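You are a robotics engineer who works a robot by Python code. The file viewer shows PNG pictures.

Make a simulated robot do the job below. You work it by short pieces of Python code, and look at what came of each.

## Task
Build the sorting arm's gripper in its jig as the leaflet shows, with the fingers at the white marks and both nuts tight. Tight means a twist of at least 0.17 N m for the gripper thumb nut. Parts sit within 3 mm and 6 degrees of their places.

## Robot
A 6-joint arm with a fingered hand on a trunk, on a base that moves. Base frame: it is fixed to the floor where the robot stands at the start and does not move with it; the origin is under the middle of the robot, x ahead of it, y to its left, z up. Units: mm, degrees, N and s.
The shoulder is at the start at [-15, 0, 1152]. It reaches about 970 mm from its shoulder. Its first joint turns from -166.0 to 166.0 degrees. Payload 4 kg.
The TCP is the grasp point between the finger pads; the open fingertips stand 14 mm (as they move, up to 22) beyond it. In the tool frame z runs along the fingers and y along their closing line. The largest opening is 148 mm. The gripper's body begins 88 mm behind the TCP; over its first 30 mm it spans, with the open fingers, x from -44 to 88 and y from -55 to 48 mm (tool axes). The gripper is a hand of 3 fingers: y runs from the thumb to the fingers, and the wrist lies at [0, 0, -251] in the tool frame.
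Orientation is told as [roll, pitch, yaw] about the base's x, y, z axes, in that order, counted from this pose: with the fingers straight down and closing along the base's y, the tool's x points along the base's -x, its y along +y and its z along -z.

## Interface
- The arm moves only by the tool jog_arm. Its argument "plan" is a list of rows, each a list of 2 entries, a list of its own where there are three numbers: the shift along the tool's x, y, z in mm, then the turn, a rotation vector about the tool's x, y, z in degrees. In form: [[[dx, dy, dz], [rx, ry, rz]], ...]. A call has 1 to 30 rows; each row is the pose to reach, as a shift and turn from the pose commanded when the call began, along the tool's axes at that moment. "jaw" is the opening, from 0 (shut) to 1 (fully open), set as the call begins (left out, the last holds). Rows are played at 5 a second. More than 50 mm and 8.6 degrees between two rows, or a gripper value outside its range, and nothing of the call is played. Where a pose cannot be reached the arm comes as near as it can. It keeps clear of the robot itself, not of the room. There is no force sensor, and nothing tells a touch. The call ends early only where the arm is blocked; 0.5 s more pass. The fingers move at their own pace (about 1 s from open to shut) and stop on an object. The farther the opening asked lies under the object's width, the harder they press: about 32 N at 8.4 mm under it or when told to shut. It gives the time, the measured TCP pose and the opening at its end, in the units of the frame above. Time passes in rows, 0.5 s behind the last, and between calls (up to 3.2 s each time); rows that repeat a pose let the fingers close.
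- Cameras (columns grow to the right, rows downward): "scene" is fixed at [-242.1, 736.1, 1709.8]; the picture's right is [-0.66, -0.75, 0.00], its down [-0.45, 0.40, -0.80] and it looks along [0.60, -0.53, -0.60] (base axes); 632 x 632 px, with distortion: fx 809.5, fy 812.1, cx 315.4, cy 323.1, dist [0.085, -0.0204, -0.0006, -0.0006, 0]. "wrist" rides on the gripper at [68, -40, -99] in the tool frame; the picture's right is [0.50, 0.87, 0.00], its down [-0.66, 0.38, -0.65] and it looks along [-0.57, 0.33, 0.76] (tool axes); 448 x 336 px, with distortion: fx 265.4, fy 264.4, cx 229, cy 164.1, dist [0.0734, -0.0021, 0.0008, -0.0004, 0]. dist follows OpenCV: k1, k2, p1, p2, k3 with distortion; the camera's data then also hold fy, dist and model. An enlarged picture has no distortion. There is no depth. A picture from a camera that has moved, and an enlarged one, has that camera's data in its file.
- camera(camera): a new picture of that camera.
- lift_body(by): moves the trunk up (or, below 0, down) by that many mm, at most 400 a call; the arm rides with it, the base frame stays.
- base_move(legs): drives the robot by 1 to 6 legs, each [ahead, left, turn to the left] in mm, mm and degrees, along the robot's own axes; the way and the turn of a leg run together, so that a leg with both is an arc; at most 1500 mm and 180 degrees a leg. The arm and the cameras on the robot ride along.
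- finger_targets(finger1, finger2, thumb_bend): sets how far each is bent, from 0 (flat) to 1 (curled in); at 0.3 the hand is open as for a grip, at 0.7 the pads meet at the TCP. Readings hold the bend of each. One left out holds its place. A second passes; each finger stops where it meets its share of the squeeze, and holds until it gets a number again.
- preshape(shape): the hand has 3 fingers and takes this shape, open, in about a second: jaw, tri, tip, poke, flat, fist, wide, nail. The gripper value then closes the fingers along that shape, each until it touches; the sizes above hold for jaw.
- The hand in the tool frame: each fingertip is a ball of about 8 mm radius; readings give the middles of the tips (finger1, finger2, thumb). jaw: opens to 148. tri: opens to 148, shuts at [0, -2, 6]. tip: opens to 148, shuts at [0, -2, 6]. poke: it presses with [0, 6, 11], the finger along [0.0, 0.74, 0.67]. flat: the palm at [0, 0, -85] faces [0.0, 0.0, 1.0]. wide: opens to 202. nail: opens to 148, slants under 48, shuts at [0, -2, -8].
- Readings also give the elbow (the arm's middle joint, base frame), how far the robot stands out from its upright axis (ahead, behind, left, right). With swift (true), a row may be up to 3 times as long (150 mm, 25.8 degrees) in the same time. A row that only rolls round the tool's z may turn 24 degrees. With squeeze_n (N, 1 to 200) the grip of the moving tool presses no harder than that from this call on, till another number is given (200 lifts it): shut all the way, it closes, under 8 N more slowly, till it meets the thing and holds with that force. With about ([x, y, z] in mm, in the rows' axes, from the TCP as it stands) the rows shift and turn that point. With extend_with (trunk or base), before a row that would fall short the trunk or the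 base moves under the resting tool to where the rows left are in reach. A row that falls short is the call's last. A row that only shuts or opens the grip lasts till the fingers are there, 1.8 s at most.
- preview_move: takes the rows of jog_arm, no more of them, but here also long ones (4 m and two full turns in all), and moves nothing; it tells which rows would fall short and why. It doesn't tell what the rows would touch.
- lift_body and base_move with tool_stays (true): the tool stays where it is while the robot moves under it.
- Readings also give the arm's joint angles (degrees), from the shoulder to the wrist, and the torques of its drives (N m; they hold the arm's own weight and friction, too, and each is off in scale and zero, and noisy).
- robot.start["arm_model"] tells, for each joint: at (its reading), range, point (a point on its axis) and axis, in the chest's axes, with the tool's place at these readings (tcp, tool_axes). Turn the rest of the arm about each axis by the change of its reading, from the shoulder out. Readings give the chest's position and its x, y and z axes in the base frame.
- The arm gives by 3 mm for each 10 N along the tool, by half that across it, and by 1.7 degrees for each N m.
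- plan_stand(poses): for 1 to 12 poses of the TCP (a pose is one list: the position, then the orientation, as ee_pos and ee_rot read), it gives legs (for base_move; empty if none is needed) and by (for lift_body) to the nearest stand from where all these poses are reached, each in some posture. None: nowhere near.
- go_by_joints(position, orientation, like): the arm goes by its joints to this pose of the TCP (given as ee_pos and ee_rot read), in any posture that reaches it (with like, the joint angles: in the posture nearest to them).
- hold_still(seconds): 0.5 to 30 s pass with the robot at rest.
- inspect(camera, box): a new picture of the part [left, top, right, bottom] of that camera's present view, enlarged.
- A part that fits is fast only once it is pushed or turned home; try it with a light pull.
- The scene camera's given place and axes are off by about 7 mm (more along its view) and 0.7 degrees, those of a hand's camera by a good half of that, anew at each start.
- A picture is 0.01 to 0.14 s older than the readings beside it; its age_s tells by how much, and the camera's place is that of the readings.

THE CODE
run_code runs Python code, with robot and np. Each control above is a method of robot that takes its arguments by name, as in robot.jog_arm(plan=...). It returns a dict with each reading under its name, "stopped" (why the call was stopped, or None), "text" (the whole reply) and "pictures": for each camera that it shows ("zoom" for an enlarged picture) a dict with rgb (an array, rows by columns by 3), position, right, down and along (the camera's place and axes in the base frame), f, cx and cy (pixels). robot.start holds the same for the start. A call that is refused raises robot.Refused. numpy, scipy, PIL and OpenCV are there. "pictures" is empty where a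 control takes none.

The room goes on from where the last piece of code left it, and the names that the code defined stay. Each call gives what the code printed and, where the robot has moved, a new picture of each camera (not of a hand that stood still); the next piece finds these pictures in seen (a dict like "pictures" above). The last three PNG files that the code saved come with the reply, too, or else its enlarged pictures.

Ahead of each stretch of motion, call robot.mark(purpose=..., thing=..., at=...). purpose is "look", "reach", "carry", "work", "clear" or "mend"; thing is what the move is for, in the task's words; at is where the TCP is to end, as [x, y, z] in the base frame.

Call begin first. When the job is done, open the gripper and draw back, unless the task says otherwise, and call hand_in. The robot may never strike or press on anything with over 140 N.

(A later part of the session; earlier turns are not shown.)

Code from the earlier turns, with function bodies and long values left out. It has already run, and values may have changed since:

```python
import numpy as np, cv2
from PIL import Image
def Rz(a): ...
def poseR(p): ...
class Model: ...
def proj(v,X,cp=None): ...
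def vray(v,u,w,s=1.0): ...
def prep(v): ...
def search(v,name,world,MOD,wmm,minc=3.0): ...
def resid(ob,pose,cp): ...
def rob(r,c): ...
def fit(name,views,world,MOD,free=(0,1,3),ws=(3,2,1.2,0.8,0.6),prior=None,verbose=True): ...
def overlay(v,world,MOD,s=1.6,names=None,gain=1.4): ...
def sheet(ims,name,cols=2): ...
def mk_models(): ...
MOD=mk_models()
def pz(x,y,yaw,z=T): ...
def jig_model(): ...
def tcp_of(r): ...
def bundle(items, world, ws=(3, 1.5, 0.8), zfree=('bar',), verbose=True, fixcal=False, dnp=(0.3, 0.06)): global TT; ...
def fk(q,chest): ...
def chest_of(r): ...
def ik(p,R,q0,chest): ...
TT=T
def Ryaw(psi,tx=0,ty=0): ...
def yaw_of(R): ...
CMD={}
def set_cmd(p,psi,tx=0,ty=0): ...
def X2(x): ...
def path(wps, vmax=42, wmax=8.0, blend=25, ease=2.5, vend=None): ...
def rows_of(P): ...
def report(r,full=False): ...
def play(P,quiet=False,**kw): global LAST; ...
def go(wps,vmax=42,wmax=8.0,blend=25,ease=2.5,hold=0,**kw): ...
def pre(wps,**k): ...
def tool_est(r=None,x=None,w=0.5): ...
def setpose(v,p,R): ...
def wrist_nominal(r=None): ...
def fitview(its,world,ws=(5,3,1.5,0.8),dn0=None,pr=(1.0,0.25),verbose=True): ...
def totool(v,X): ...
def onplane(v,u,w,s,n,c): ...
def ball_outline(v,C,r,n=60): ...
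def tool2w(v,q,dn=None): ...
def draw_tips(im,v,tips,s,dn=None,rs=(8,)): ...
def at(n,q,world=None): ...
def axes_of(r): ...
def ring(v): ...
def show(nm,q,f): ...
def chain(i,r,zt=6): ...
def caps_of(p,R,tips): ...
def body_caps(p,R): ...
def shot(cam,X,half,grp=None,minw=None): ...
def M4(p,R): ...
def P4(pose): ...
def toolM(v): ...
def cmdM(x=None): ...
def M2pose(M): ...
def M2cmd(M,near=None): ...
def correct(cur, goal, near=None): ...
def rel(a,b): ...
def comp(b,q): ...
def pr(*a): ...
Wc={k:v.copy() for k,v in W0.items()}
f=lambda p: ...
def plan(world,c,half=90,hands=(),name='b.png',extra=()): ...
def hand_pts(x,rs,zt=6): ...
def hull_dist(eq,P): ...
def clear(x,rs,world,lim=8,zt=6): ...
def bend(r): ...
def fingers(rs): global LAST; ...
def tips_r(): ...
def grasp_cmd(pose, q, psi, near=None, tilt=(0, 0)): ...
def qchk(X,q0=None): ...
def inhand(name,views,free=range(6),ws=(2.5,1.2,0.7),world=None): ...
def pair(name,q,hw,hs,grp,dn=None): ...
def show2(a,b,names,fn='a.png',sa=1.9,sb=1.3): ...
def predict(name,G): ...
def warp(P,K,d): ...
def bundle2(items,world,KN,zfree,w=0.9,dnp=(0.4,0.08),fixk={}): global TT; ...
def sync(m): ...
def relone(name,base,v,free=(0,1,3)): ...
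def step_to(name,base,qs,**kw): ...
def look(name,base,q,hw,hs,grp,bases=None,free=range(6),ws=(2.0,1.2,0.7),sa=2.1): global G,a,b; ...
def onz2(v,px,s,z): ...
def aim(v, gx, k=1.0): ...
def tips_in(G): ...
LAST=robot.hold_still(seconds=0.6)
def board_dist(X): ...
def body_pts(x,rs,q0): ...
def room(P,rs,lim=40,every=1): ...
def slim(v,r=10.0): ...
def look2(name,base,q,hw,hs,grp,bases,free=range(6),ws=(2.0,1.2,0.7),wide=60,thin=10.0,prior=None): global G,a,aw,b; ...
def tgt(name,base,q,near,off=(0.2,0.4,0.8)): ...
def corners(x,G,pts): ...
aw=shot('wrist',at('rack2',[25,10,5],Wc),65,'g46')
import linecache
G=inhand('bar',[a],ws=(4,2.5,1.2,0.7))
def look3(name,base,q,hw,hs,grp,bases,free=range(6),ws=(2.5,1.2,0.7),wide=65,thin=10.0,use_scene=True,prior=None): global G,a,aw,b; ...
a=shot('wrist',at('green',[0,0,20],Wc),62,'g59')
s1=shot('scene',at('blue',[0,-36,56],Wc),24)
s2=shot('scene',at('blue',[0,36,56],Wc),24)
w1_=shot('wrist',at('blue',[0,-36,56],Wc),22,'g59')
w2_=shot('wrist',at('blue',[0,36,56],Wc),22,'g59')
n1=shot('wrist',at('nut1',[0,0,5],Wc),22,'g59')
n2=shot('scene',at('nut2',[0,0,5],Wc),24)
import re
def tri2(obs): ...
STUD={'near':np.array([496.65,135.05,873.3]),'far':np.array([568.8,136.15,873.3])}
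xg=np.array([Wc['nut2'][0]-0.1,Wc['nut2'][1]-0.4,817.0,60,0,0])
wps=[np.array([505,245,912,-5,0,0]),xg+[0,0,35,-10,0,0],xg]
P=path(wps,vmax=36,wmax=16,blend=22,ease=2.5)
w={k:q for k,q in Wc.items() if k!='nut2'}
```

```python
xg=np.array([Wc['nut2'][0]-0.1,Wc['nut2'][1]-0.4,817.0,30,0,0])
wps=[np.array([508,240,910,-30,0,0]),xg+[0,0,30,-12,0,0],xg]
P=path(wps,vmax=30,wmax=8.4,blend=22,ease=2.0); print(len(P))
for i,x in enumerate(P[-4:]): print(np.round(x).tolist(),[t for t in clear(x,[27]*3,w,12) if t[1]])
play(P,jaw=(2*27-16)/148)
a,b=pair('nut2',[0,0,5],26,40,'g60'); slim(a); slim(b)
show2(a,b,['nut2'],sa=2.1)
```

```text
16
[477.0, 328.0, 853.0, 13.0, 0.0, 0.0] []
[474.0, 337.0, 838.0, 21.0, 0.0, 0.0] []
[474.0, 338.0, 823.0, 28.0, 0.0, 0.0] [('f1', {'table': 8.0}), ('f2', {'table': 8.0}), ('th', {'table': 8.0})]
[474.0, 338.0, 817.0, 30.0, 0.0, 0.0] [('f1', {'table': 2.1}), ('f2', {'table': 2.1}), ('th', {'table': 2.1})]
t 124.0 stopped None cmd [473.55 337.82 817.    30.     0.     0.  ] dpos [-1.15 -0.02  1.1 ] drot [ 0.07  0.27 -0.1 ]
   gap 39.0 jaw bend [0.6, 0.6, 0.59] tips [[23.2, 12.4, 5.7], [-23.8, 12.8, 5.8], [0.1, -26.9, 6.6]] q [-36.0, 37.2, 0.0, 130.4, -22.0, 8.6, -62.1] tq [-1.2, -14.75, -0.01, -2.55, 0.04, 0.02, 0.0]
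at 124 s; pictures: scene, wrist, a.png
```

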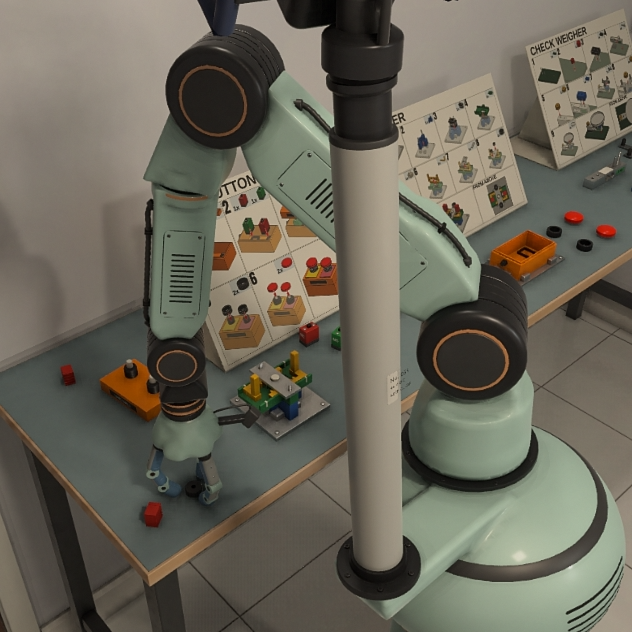

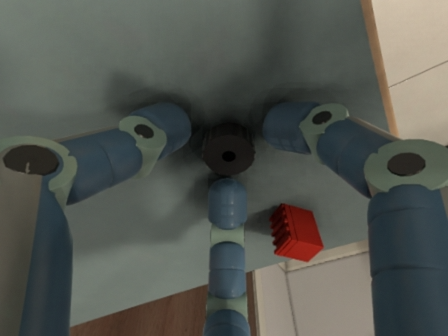

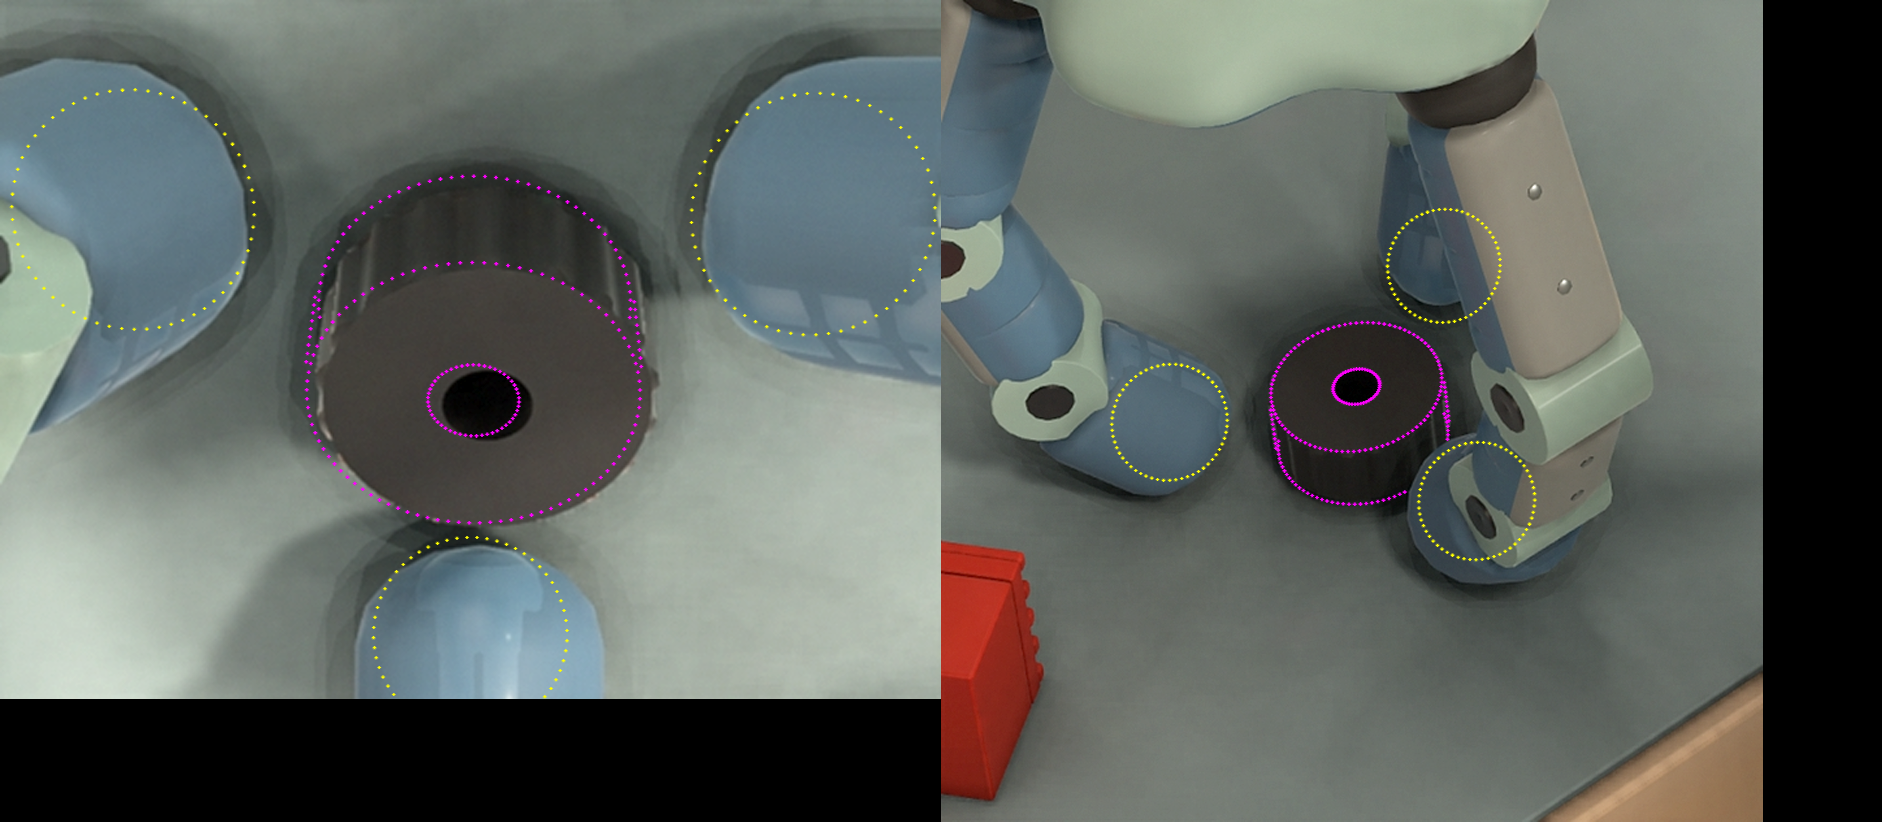

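```python
X,e=tri2([(a,487,404,2.1),(b,416,386,1.3)]); pr(X,e,'height',X[2]-TT)
pr('tool',toolM(a)[:3,3]); pr('in tool',(np.linalg.inv(toolM(a))@np.r_[X,1])[:3])
def onp(v,u,w,s,z): p,d=vray(v,u,w,s); return p+d*(z-p[2])/d[2]
for zt in (812,813,814):
    pr(zt,'dia wrist',np.linalg.norm(onp(a,323,404,2.1,zt)-onp(a,650,404,2.1,zt)),'dia scene',np.linalg.norm(onp(b,1271-941,398,1.3,zt)-onp(b,1443-941,376,1.3,zt)))
P_=MOD['nut2'].P; print(sorted(set((round(np.hypot(p[0],p[1]),2),round(p[2],2)) for p in P_)))
z=shot('wrist',at('nut2',[0,0,5],Wc),17,'g60'); z2=shot('scene',at('nut2',[0,0,5],Wc),17)
sheet([overlay(z,Wc,MOD,2,[],gain=3.5),overlay(z2,Wc,MOD,1.3,[],gain=3.5)],'b.png')
```

```text
[472.73, 338.49, 814.53] [0.13, 0.13] height 13.580574216189802
tool [472.98, 337.81, 817.55]
in tool [-0.13, 0.71, 3.02]
812 dia wrist 23.941507121679006 dia scene 24.14940006330808
813 dia wrist 23.694600098725587 dia scene 24.12252841795971
814 dia wrist 23.447693075772168 dia scene 24.0956567726115
[(np.float64(3.27), np.float64(11.0)), (np.float64(11.95), np.float64(0.0)), (np.float64(11.95), np.float64(11.0))]
at 124 s; pictures: b.png
```

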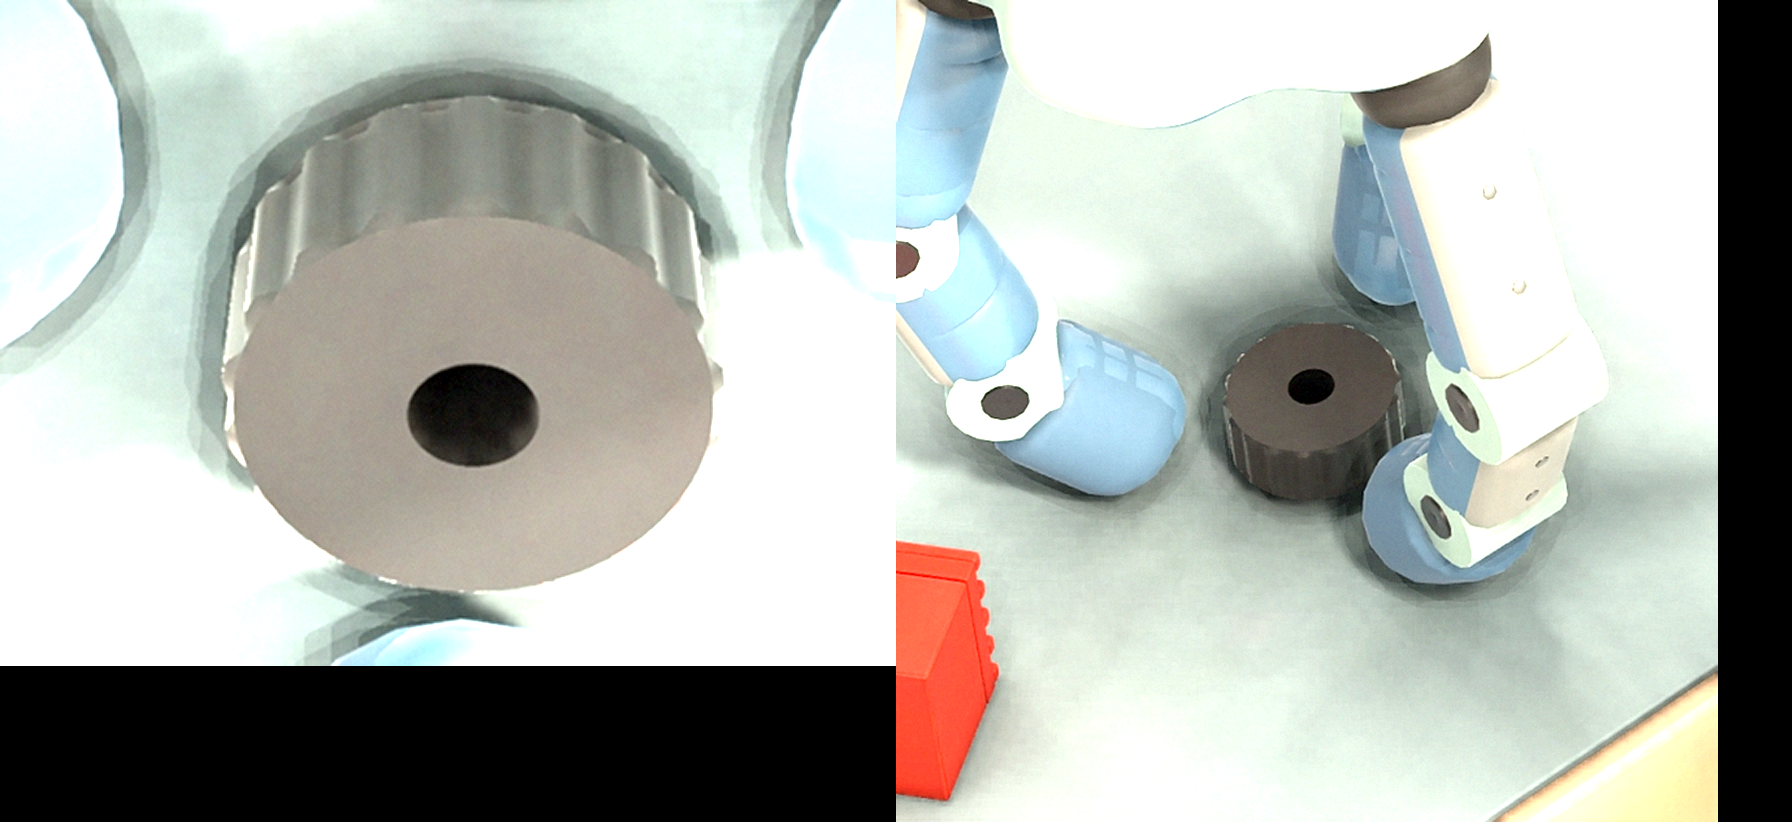

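```python
m=Model(); m.circle(0,0,0,11.9); m.circle(0,0,0,3.27); m.cylinder(0,0,12.1,-10.5,0,sil=False); MOD['nut1']=MOD['nut2']=m   # origin = centre of the top face
Wc['nut2']=np.r_[X[:2],813.6,0,0,0]; Wc['nut1']=np.array([452.8,12.6,813.6,0,0,0])
x=CMD['x']+[-0.2,0.6,-1.0,0,0,0]
play([x]*4,jaw=0.0,squeeze_n=14); tips_r()
def nutlook(name,grp,hs=32,z=None):
    global a,b,G
    a,b=pair(name,[0,0,-3],24,hs,grp); slim(a,8.5); slim(b,9.5)
    fit(name,[a,b],Wc,MOD,free=(0,1,2,4,5),ws=(2.5,1.2,0.6))
    G=np.linalg.inv(toolM(a))@P4(Wc[name]); pr('nut top in tool',G[:3,3],'axis',G[:3,2]*57.3,'tool',toolM(a)[:3,3])
    sheet([draw_tips(overlay(a,Wc,MOD,2.0,[name],gain=2.2),a,a['tips'],2.0),draw_tips(overlay(b,Wc,MOD,1.3,[name],gain=2.0),b,b['tips'],1.3,a.get('dn'))],'a.png')
nutlook('nut2','g61')
```

```text
t 125.3 stopped None cmd [473.35 338.42 816.    30.     0.     0.  ] dpos [-0.35 -0.22 -0.7 ] drot [ 0.07  0.27 -0.2 ]
   gap 22.7 jaw bend [0.65, 0.66, 0.64] tips [[15.0, 9.5, 4.6], [-15.3, 8.0, 5.4], [0.0, -17.1, 4.7]] q [-36.0, 37.3, 0.0, 130.4, -22.2, 8.5, -61.8] tq [-0.82, -14.83, -0.12, -2.36, 0.05, 0.07, -0.03]
   r [17.74, 17.25, 17.1] z [4.6, 5.4, 4.7]
nut2 [473.25, 337.49, 815.0, 0.0, -0.03, 1.24] n 168 mad 0.063
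nut top in tool [0.34, -0.75, 0.65] axis [-0.99, -0.5, -57.29] tool [473.18, 338.31, 815.65]
at 125 s; pictures: scene, wrist, a.png
```

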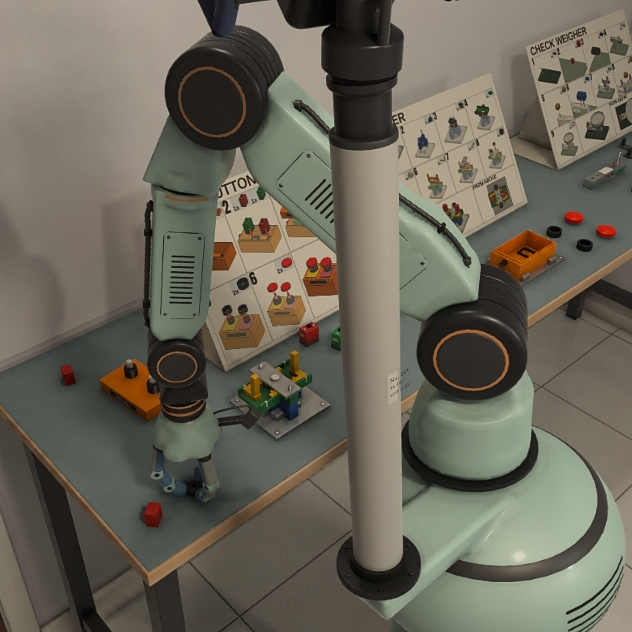

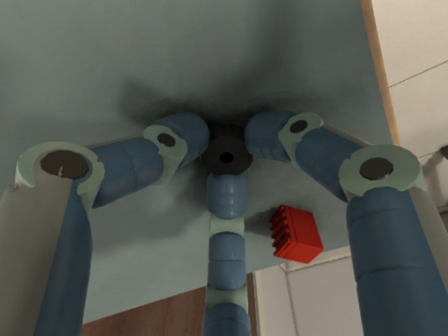

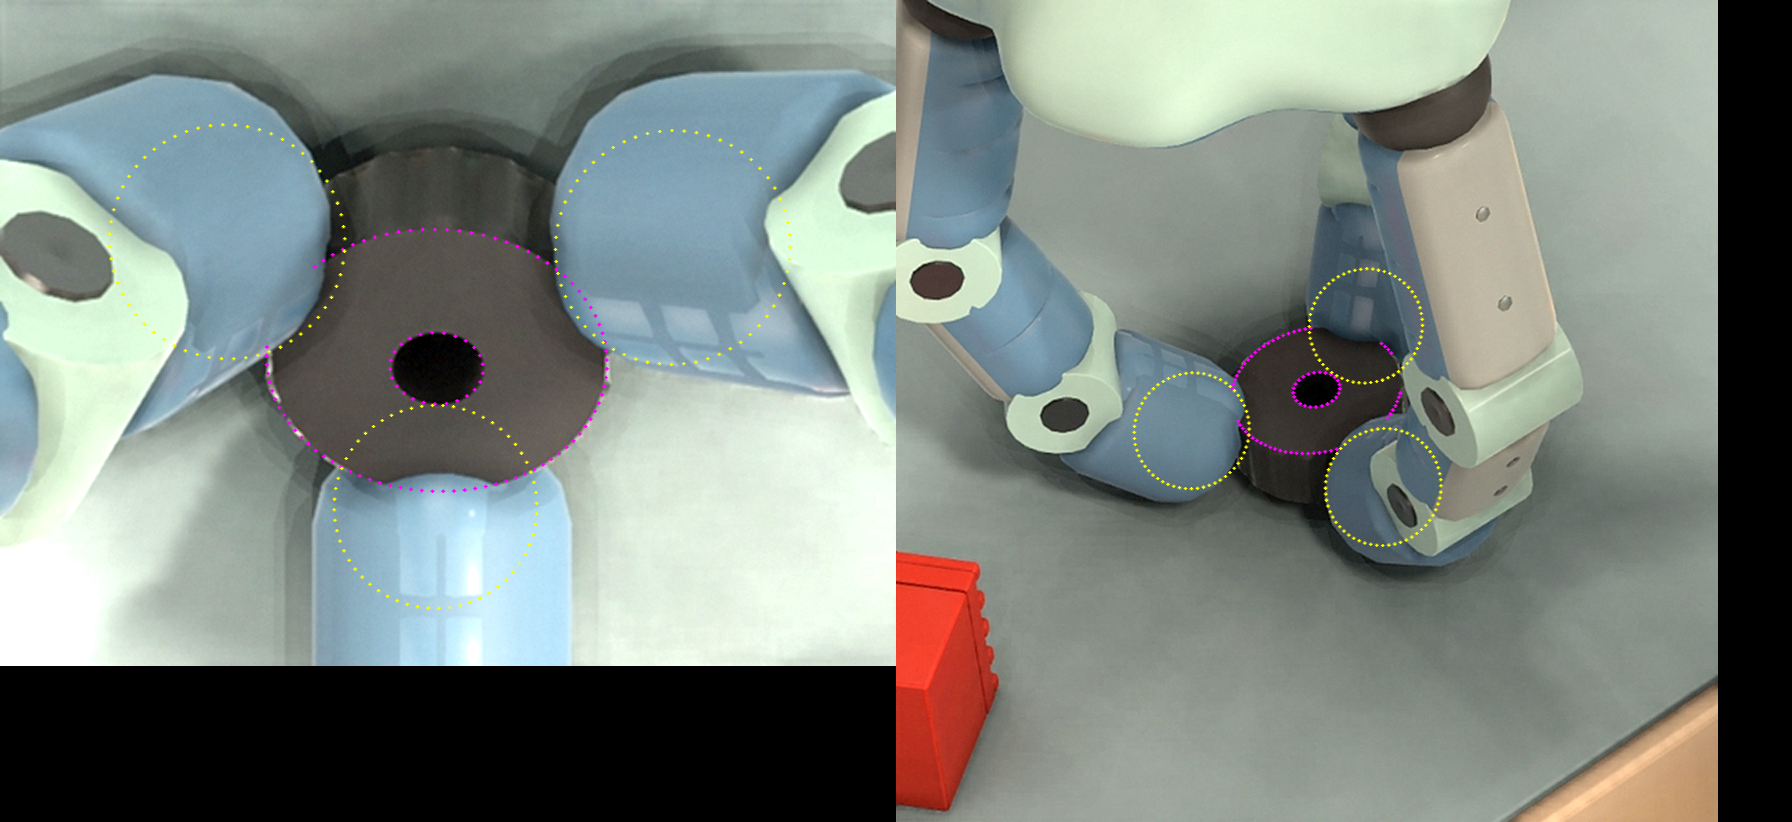

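```python
NH=12.8
def nut_cmd(stud,h,psi):
    # TCP pose that puts the nut's top centre h above the stud's top
    x=np.r_[0,0,0,psi,0,0.]; R=X2(x)[1]; x[:3]=STUD[stud]+[0,0,h]-R@G[:3,3]; return x
xh=nut_cmd('far',NH+3.5,78); xh[:3]-=[0.2,0.3,0.8]; pr(xh)
c=CMD['x'].copy()
wps=[c+[3,-8,45,6,0,0],np.array([530,235,918,56,0,0]),np.r_[xh[:2],918,76,0,0],xh]
P=path(wps,vmax=36,wmax=8,blend=20,ease=3); print(len(P))
w={k:q for k,q in Wc.items() if k!='nut2'}
for x in P: print(np.round(x).tolist(),[t for t in clear(x,[17.5]*3,w,10) if t[1]])
robot.mark(purpose='carry',thing='first thumb nut',at=[float(v) for v in xh[:3]-[0,0,6]])
play(P); predict('nut2',G)
ASM=['green','bar','rack1','rack2','blue','jig']
def nutlook2(name,stud,grp,hs=36):
    global a,b,aw,G
    a,b=pair(name,[0,0,-6],26,hs,grp); slim(a,8.5); slim(b,9.5)
    aw=shot('wrist',at(name,[0,0,-20],Wc),75,grp); slim(aw,11)
    fitview([(aw,ASM)],Wc,ws=(2.5,1.2,0.7),pr=(1.2,0.1)); a['dn']=aw['dn']
    Wc[name]=M2pose(toolM(a)@G)
    fit(name,[a,b],Wc,MOD,free=(0,1,2,4,5),ws=(2.5,1.2,0.6))
    G=np.linalg.inv(toolM(a))@P4(Wc[name]); pr('nut top in tool',G[:3,3],'axis',G[:3,2]*57.3)
    pr('tool-stud',toolM(a)[:3,3]-STUD[stud],'nut top - stud',Wc[name][:3]-STUD[stud],'nut bottom - stud',at(name,[0,0,-NH],Wc)-STUD[stud])
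    sheet([draw_tips(overlay(a,Wc,MOD,2.0,[name,'blue'],gain=1.8),a,a['tips'],2.0),draw_tips(overlay(b,Wc,MOD,1.3,[name,'blue','bar'],gain=1.6),b,b['tips'],1.3,a.get('dn'))],'a.png')
    Image.fromarray(overlay(aw,Wc,MOD,2.0,ASM)).save('b.png')
nutlook2('nut2','far','g62')
```

```text
[567.94, 136.34, 889.45, 78.0, 0.0, 0.0]
11
[474.0, 337.0, 825.0, 31.0, 0.0, 0.0] []
[475.0, 333.0, 846.0, 34.0, 0.0, 0.0] []
[485.0, 315.0, 870.0, 39.0, 0.0, 0.0] []
[500.0, 288.0, 886.0, 45.0, 0.0, 0.0] []
[515.0, 261.0, 903.0, 51.0, 0.0, 0.0] []
[530.0, 233.0, 916.0, 56.0, 0.0, 0.0] []
[543.0, 200.0, 918.0, 63.0, 0.0, 0.0] []
[556.0, 168.0, 918.0, 70.0, 0.0, 0.0] []
[567.0, 140.0, 914.0, 76.0, 0.0, 0.0] []
[568.0, 136.0, 896.0, 78.0, 0.0, 0.0] [('f1', {'rack1': 5.8})]
[568.0, 136.0, 889.0, 78.0, 0.0, 0.0] [('f1', {'rack1': 2.4}), ('th', {'blue': 9.7})]
t 127.8 stopped None cmd [567.94 136.34 889.45  78.     0.     0.  ] dpos [-0.34  0.66  0.85] drot [-0.17  0.14 -0.  ]
   gap 22.4 jaw bend [0.65, 0.66, 0.64] tips [[15.7, 7.8, 4.6], [-14.1, 8.8, 5.1], [0.0, -17.1, 4.7]] q [-2.4, 25.7, 0.0, 128.1, -1.2, 20.6, -164.3] tq [-0.49, -13.72, -0.09, -3.9, 0.0, -0.01, -0.01]
view offset [0.28, 0.08, 0.46, -0.01, 0.14, 0.08] [('green', 320, 0.3), ('bar', 75, 0.46), ('rack1', 221, 0.19), ('rack2', 193, 0.29), ('blue', 84, 0.2), ('jig', 181, 0.64)]
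nut2 [568.47, 136.15, 888.94, 48.18, 1.01, 0.43] n 171 mad 0.061
nut top in tool [0.49, -0.55, 1.39] axis [1.03, -0.45, -57.29]
tool-stud [-0.75, 0.6, 17.03] nut top - stud [-0.33, 0.0, 15.64] nut bottom - stud [-0.42, 0.23, 2.85]
at 128 s; pictures: scene, wrist, a.png, b.png
```

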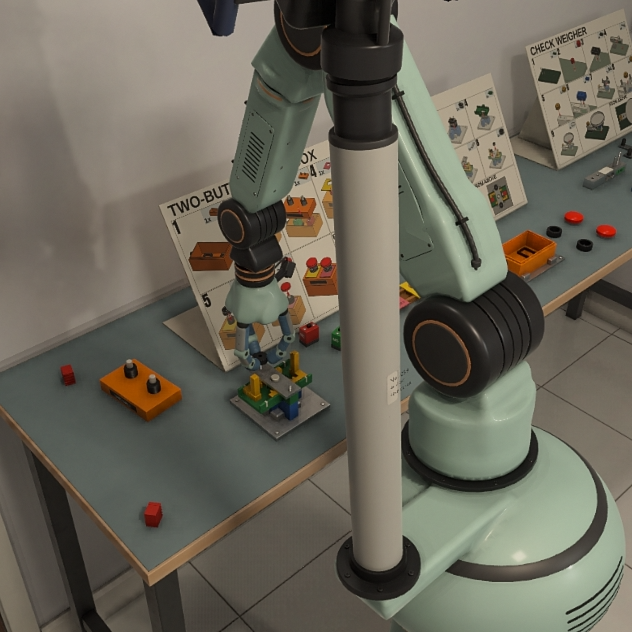

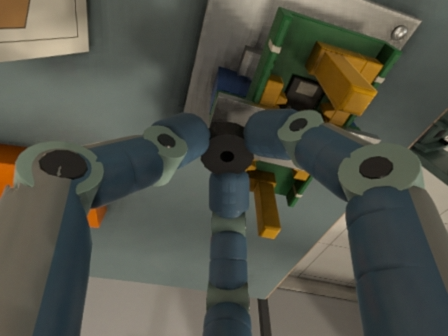

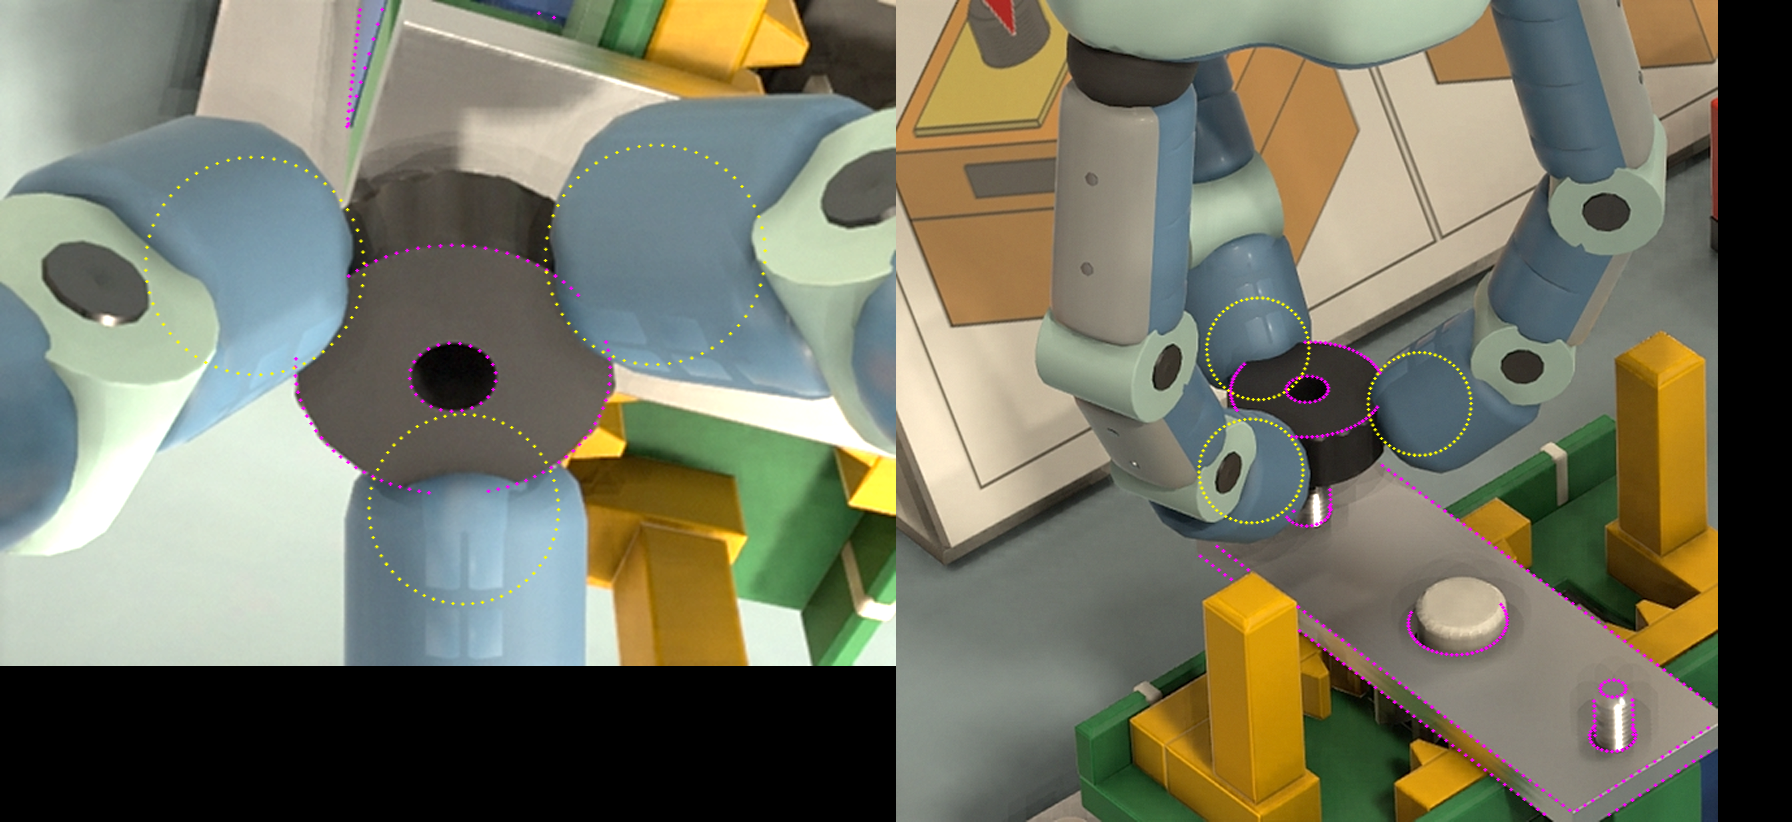

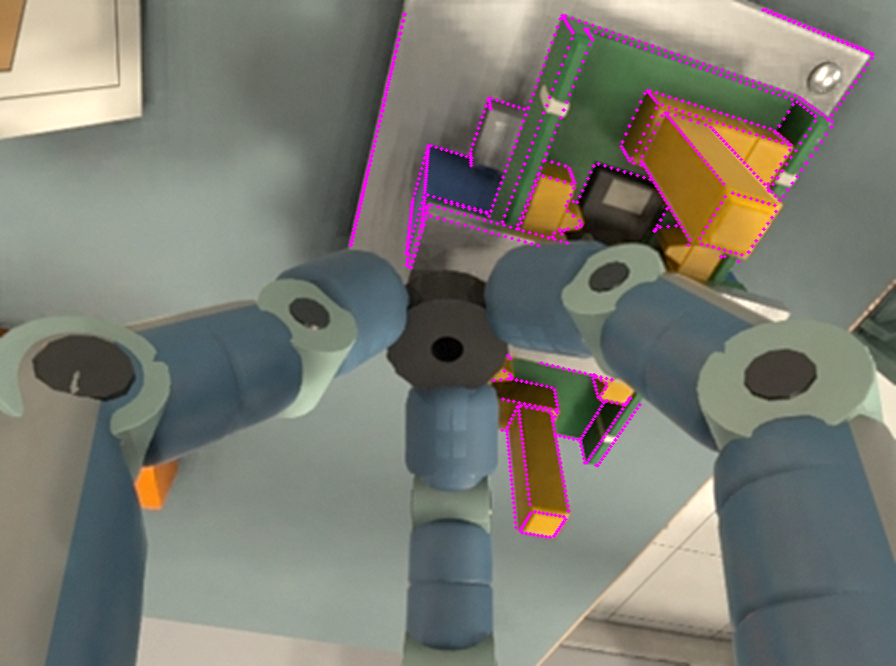

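```python
x=CMD['x'].copy(); P_,Rr_=hand_pts(x,[17.5]*3)[0]; p=Wc['rack1']; L=(P_-p[:3])@poseR(p)
for eq in MOD['rack1'].hulls:
    d=hull_dist(eq,L)-Rr_
    if d.min()<15: print(np.round(eq,2).tolist(),d.min(),L[d.argmin()])
# finger outline in the scene picture: f1 is seen side-on
z=shot('scene',toolM(a)[:3,3]+[-22,-25,12],42)
M=toolM(a); az=np.radians(150+78); e=np.array([np.cos(az),np.sin(az),0])
im=overlay(z,Wc,MOD,1.6,['rack1'],gain=1.5)
for r_ in range(0,70,10):
    for h in range(-20,60,10):
        u=proj(z,M[:3,3]+e*r_+[0,0,h])[0][0]; cv2.drawMarker(im,(int((u[0]+.5)*1.6),int((u[1]+.5)*1.6)),(255,255,0),cv2.MARKER_CROSS,7,1)
for q in chain(0,17.5,4.8):
    u=proj(z,M[:3,3]+M[:3,:3]@q)[0][0]; cv2.circle(im,(int((u[0]+.5)*1.6),int((u[1]+.5)*1.6)),4,(255,0,0),-1)
Image.fromarray(im).save('a.png')
```

```text
[[-1.0, -0.0, -0.0, -5.0], [0.0, -1.0, 0.0, -5.0], [-0.0, -0.0, -1.0, 9.6], [-0.0, -0.0, 1.0, -45.3], [0.0, 1.0, -0.0, -5.0], [1.0, -0.0, -0.0, -5.0]] 2.380146577623286 [ 15.8 -10.8  48.7]
at 128 s; pictures: a.png
```

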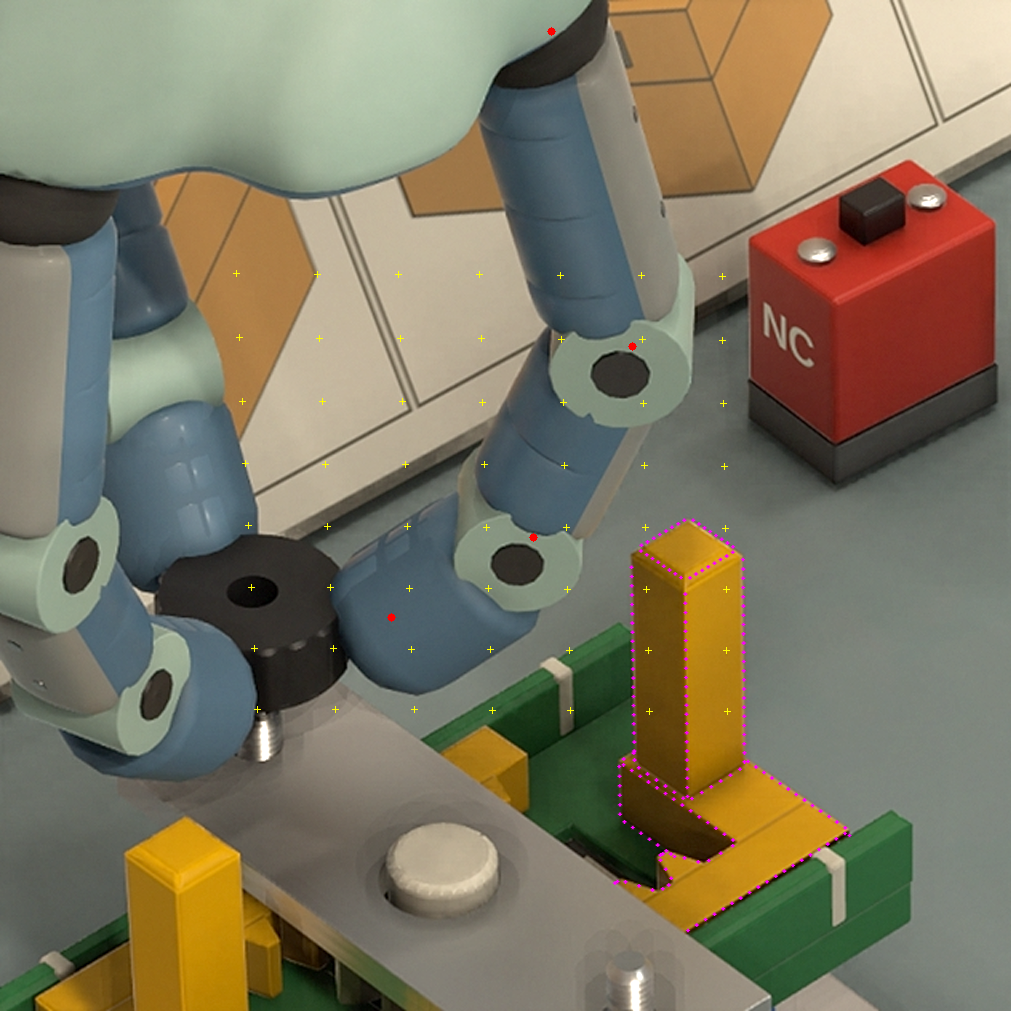

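```python
x=CMD['x']+[0.35,-0.15,0,0,0,0]
play([x+[0,0,-1.5,0,0,0],x+[0,0,-3.2,0,0,0],x+[0,0,-4.6,0,0,0],x+[0,0,-5.8,0,0,0]]); predict('nut2',G)
nutlook2('nut2','far','g63')
```

```text
t 129.0 stopped None cmd [568.29 136.19 883.65  78.     0.     0.  ] dpos [0.01 0.21 1.05] drot [-0.2   0.04 -0.1 ]
   gap 21.9 jaw bend [0.65, 0.66, 0.64] tips [[15.0, 8.5, 5.1], [-13.9, 7.9, 5.7], [0.0, -17.1, 4.7]] q [-2.3, 26.7, 0.0, 128.0, -1.4, 19.6, -164.0] tq [0.02, -14.49, -0.07, -4.05, -0.08, -0.18, 0.03]
view offset [-0.46, 0.22, -1.43, -0.04, 0.16, 0.13] [('green', 316, 0.25), ('bar', 70, 0.21), ('rack1', 205, 0.22), ('rack2', 192, 0.25), ('blue', 83, 0.31), ('jig', 186, 0.16)]
nut2 [568.42, 135.86, 881.53, 48.18, 0.09, -0.86] n 156 mad 0.085
nut top in tool [0.52, -0.71, 1.21] axis [0.44, 0.98, -57.29]
tool-stud [-0.96, 0.37, 9.44] nut top - stud [-0.38, -0.29, 8.23] nut bottom - stud [-0.19, -0.27, -4.57]
at 129 s; pictures: scene, wrist, a.png, b.png
```

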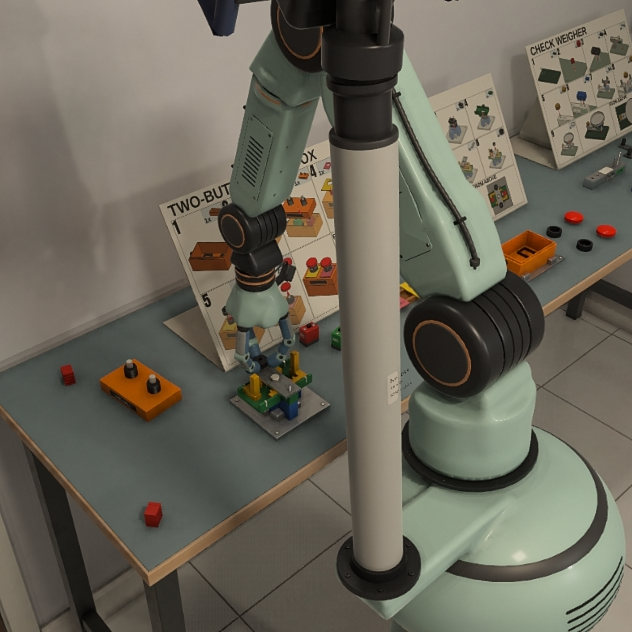

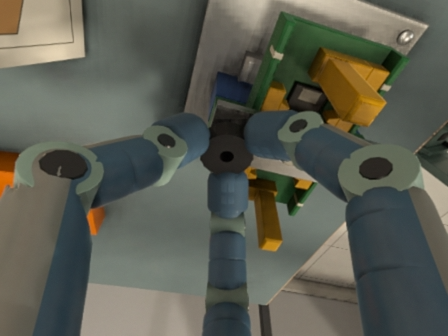

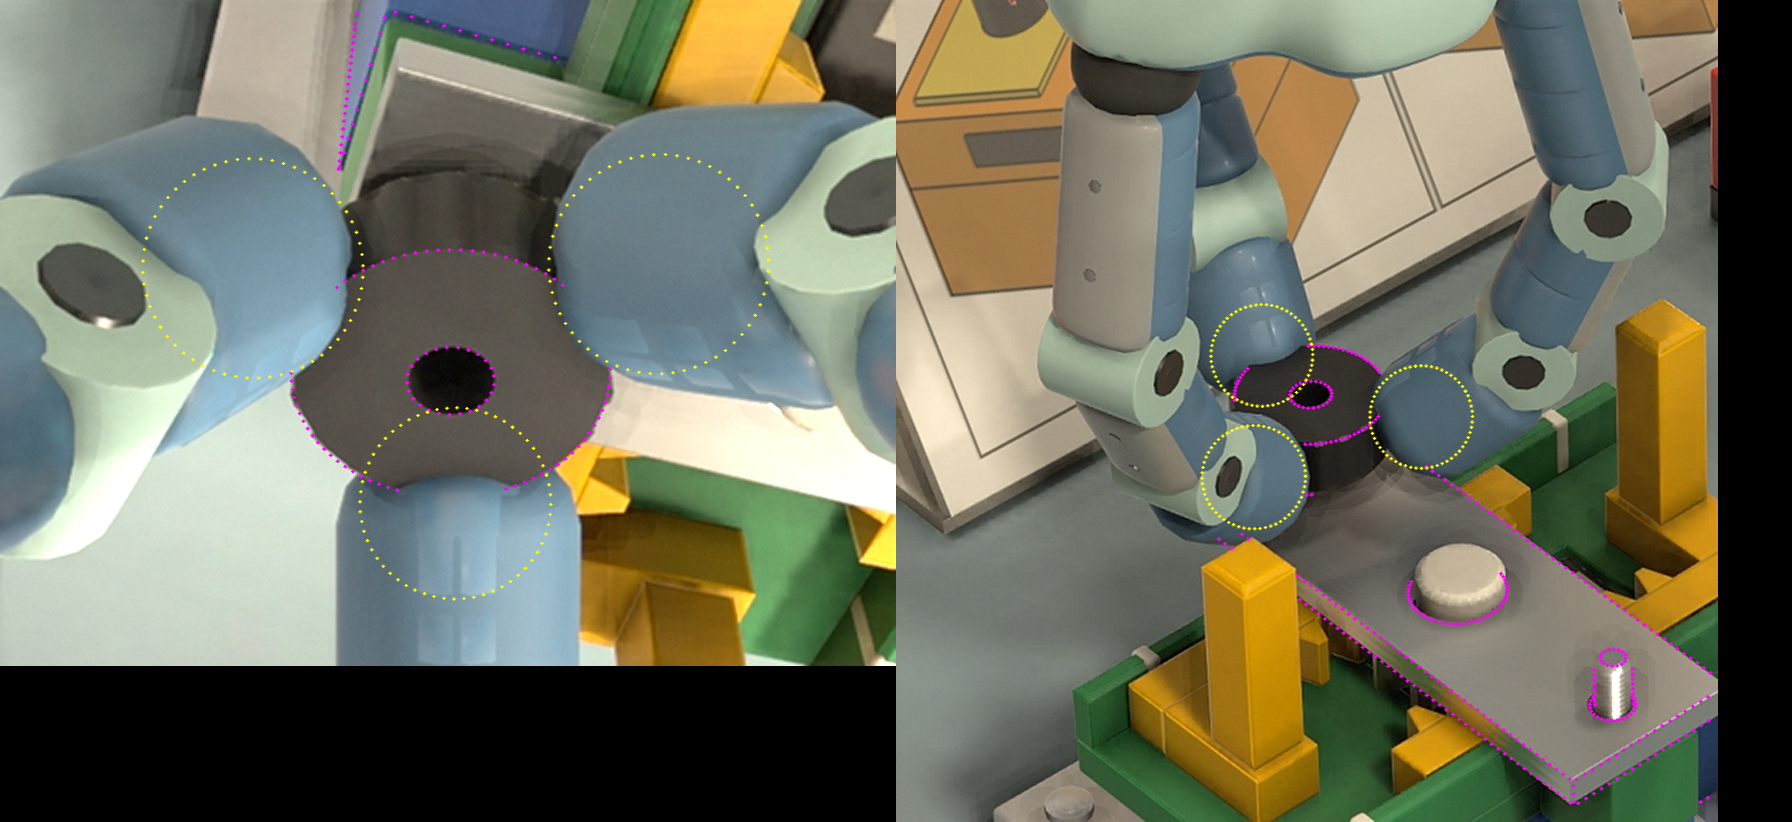

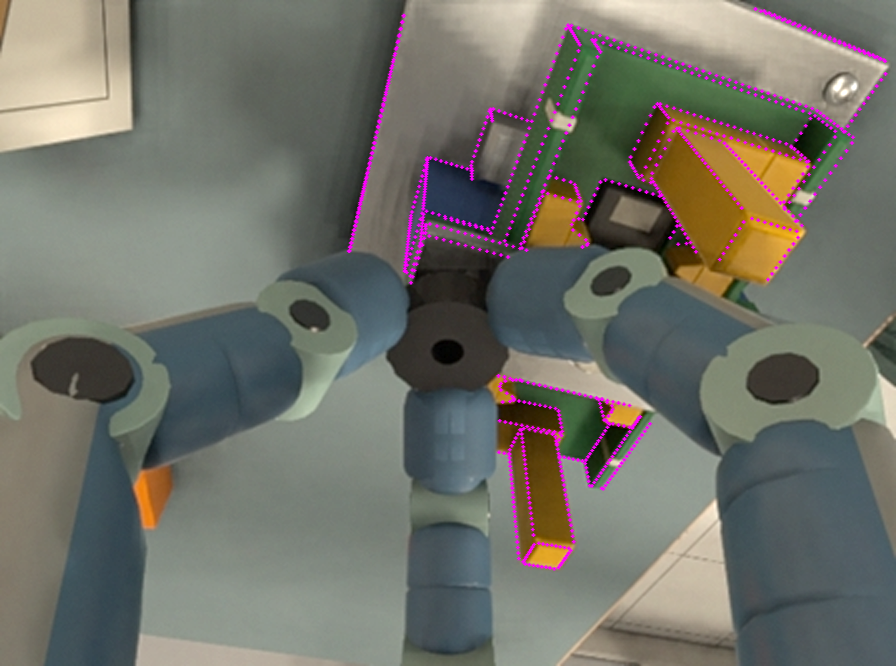

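```python
x=CMD['x']+[0.15,0.1,0,0,0,0]
play([x+[0,0,-1.5,0,0,0],x+[0,0,-3.0,0,0,0]]); predict('nut2',G)
nutlook2('nut2','far','g64')
```

```text
t 129.5 stopped None cmd [568.44 136.29 880.65  78.     0.     0.  ] dpos [-0.64  2.21  2.35] drot [-0.22 -0.06  0.  ]
   gap 22.3 jaw bend [0.65, 0.66, 0.64] tips [[15.0, 8.5, 5.1], [-13.9, 7.9, 5.7], [0.0, -17.1, 4.7]] q [-2.4, 26.9, 0.0, 127.9, -1.5, 19.4, -163.9] tq [-0.13, -12.75, -0.03, -3.77, -0.01, -0.05, 0.03]
view offset [-0.22, -0.92, 0.45, -0.03, 0.08, 0.16] [('green', 316, 0.26), ('bar', 68, 0.19), ('rack1', 207, 0.2), ('rack2', 192, 0.26), ('blue', 84, 0.29), ('jig', 184, 0.17)]
nut2 [568.46, 136.02, 881.25, 48.26, 0.11, -1.27] n 176 mad 0.112
nut top in tool [0.33, -0.64, 1.04] axis [0.51, 1.24, -57.28]
tool-stud [-0.9, 0.32, 8.98] nut top - stud [-0.34, -0.13, 7.95] nut bottom - stud [-0.06, -0.11, -4.85]
at 130 s; pictures: scene, wrist, a.png, b.png
```

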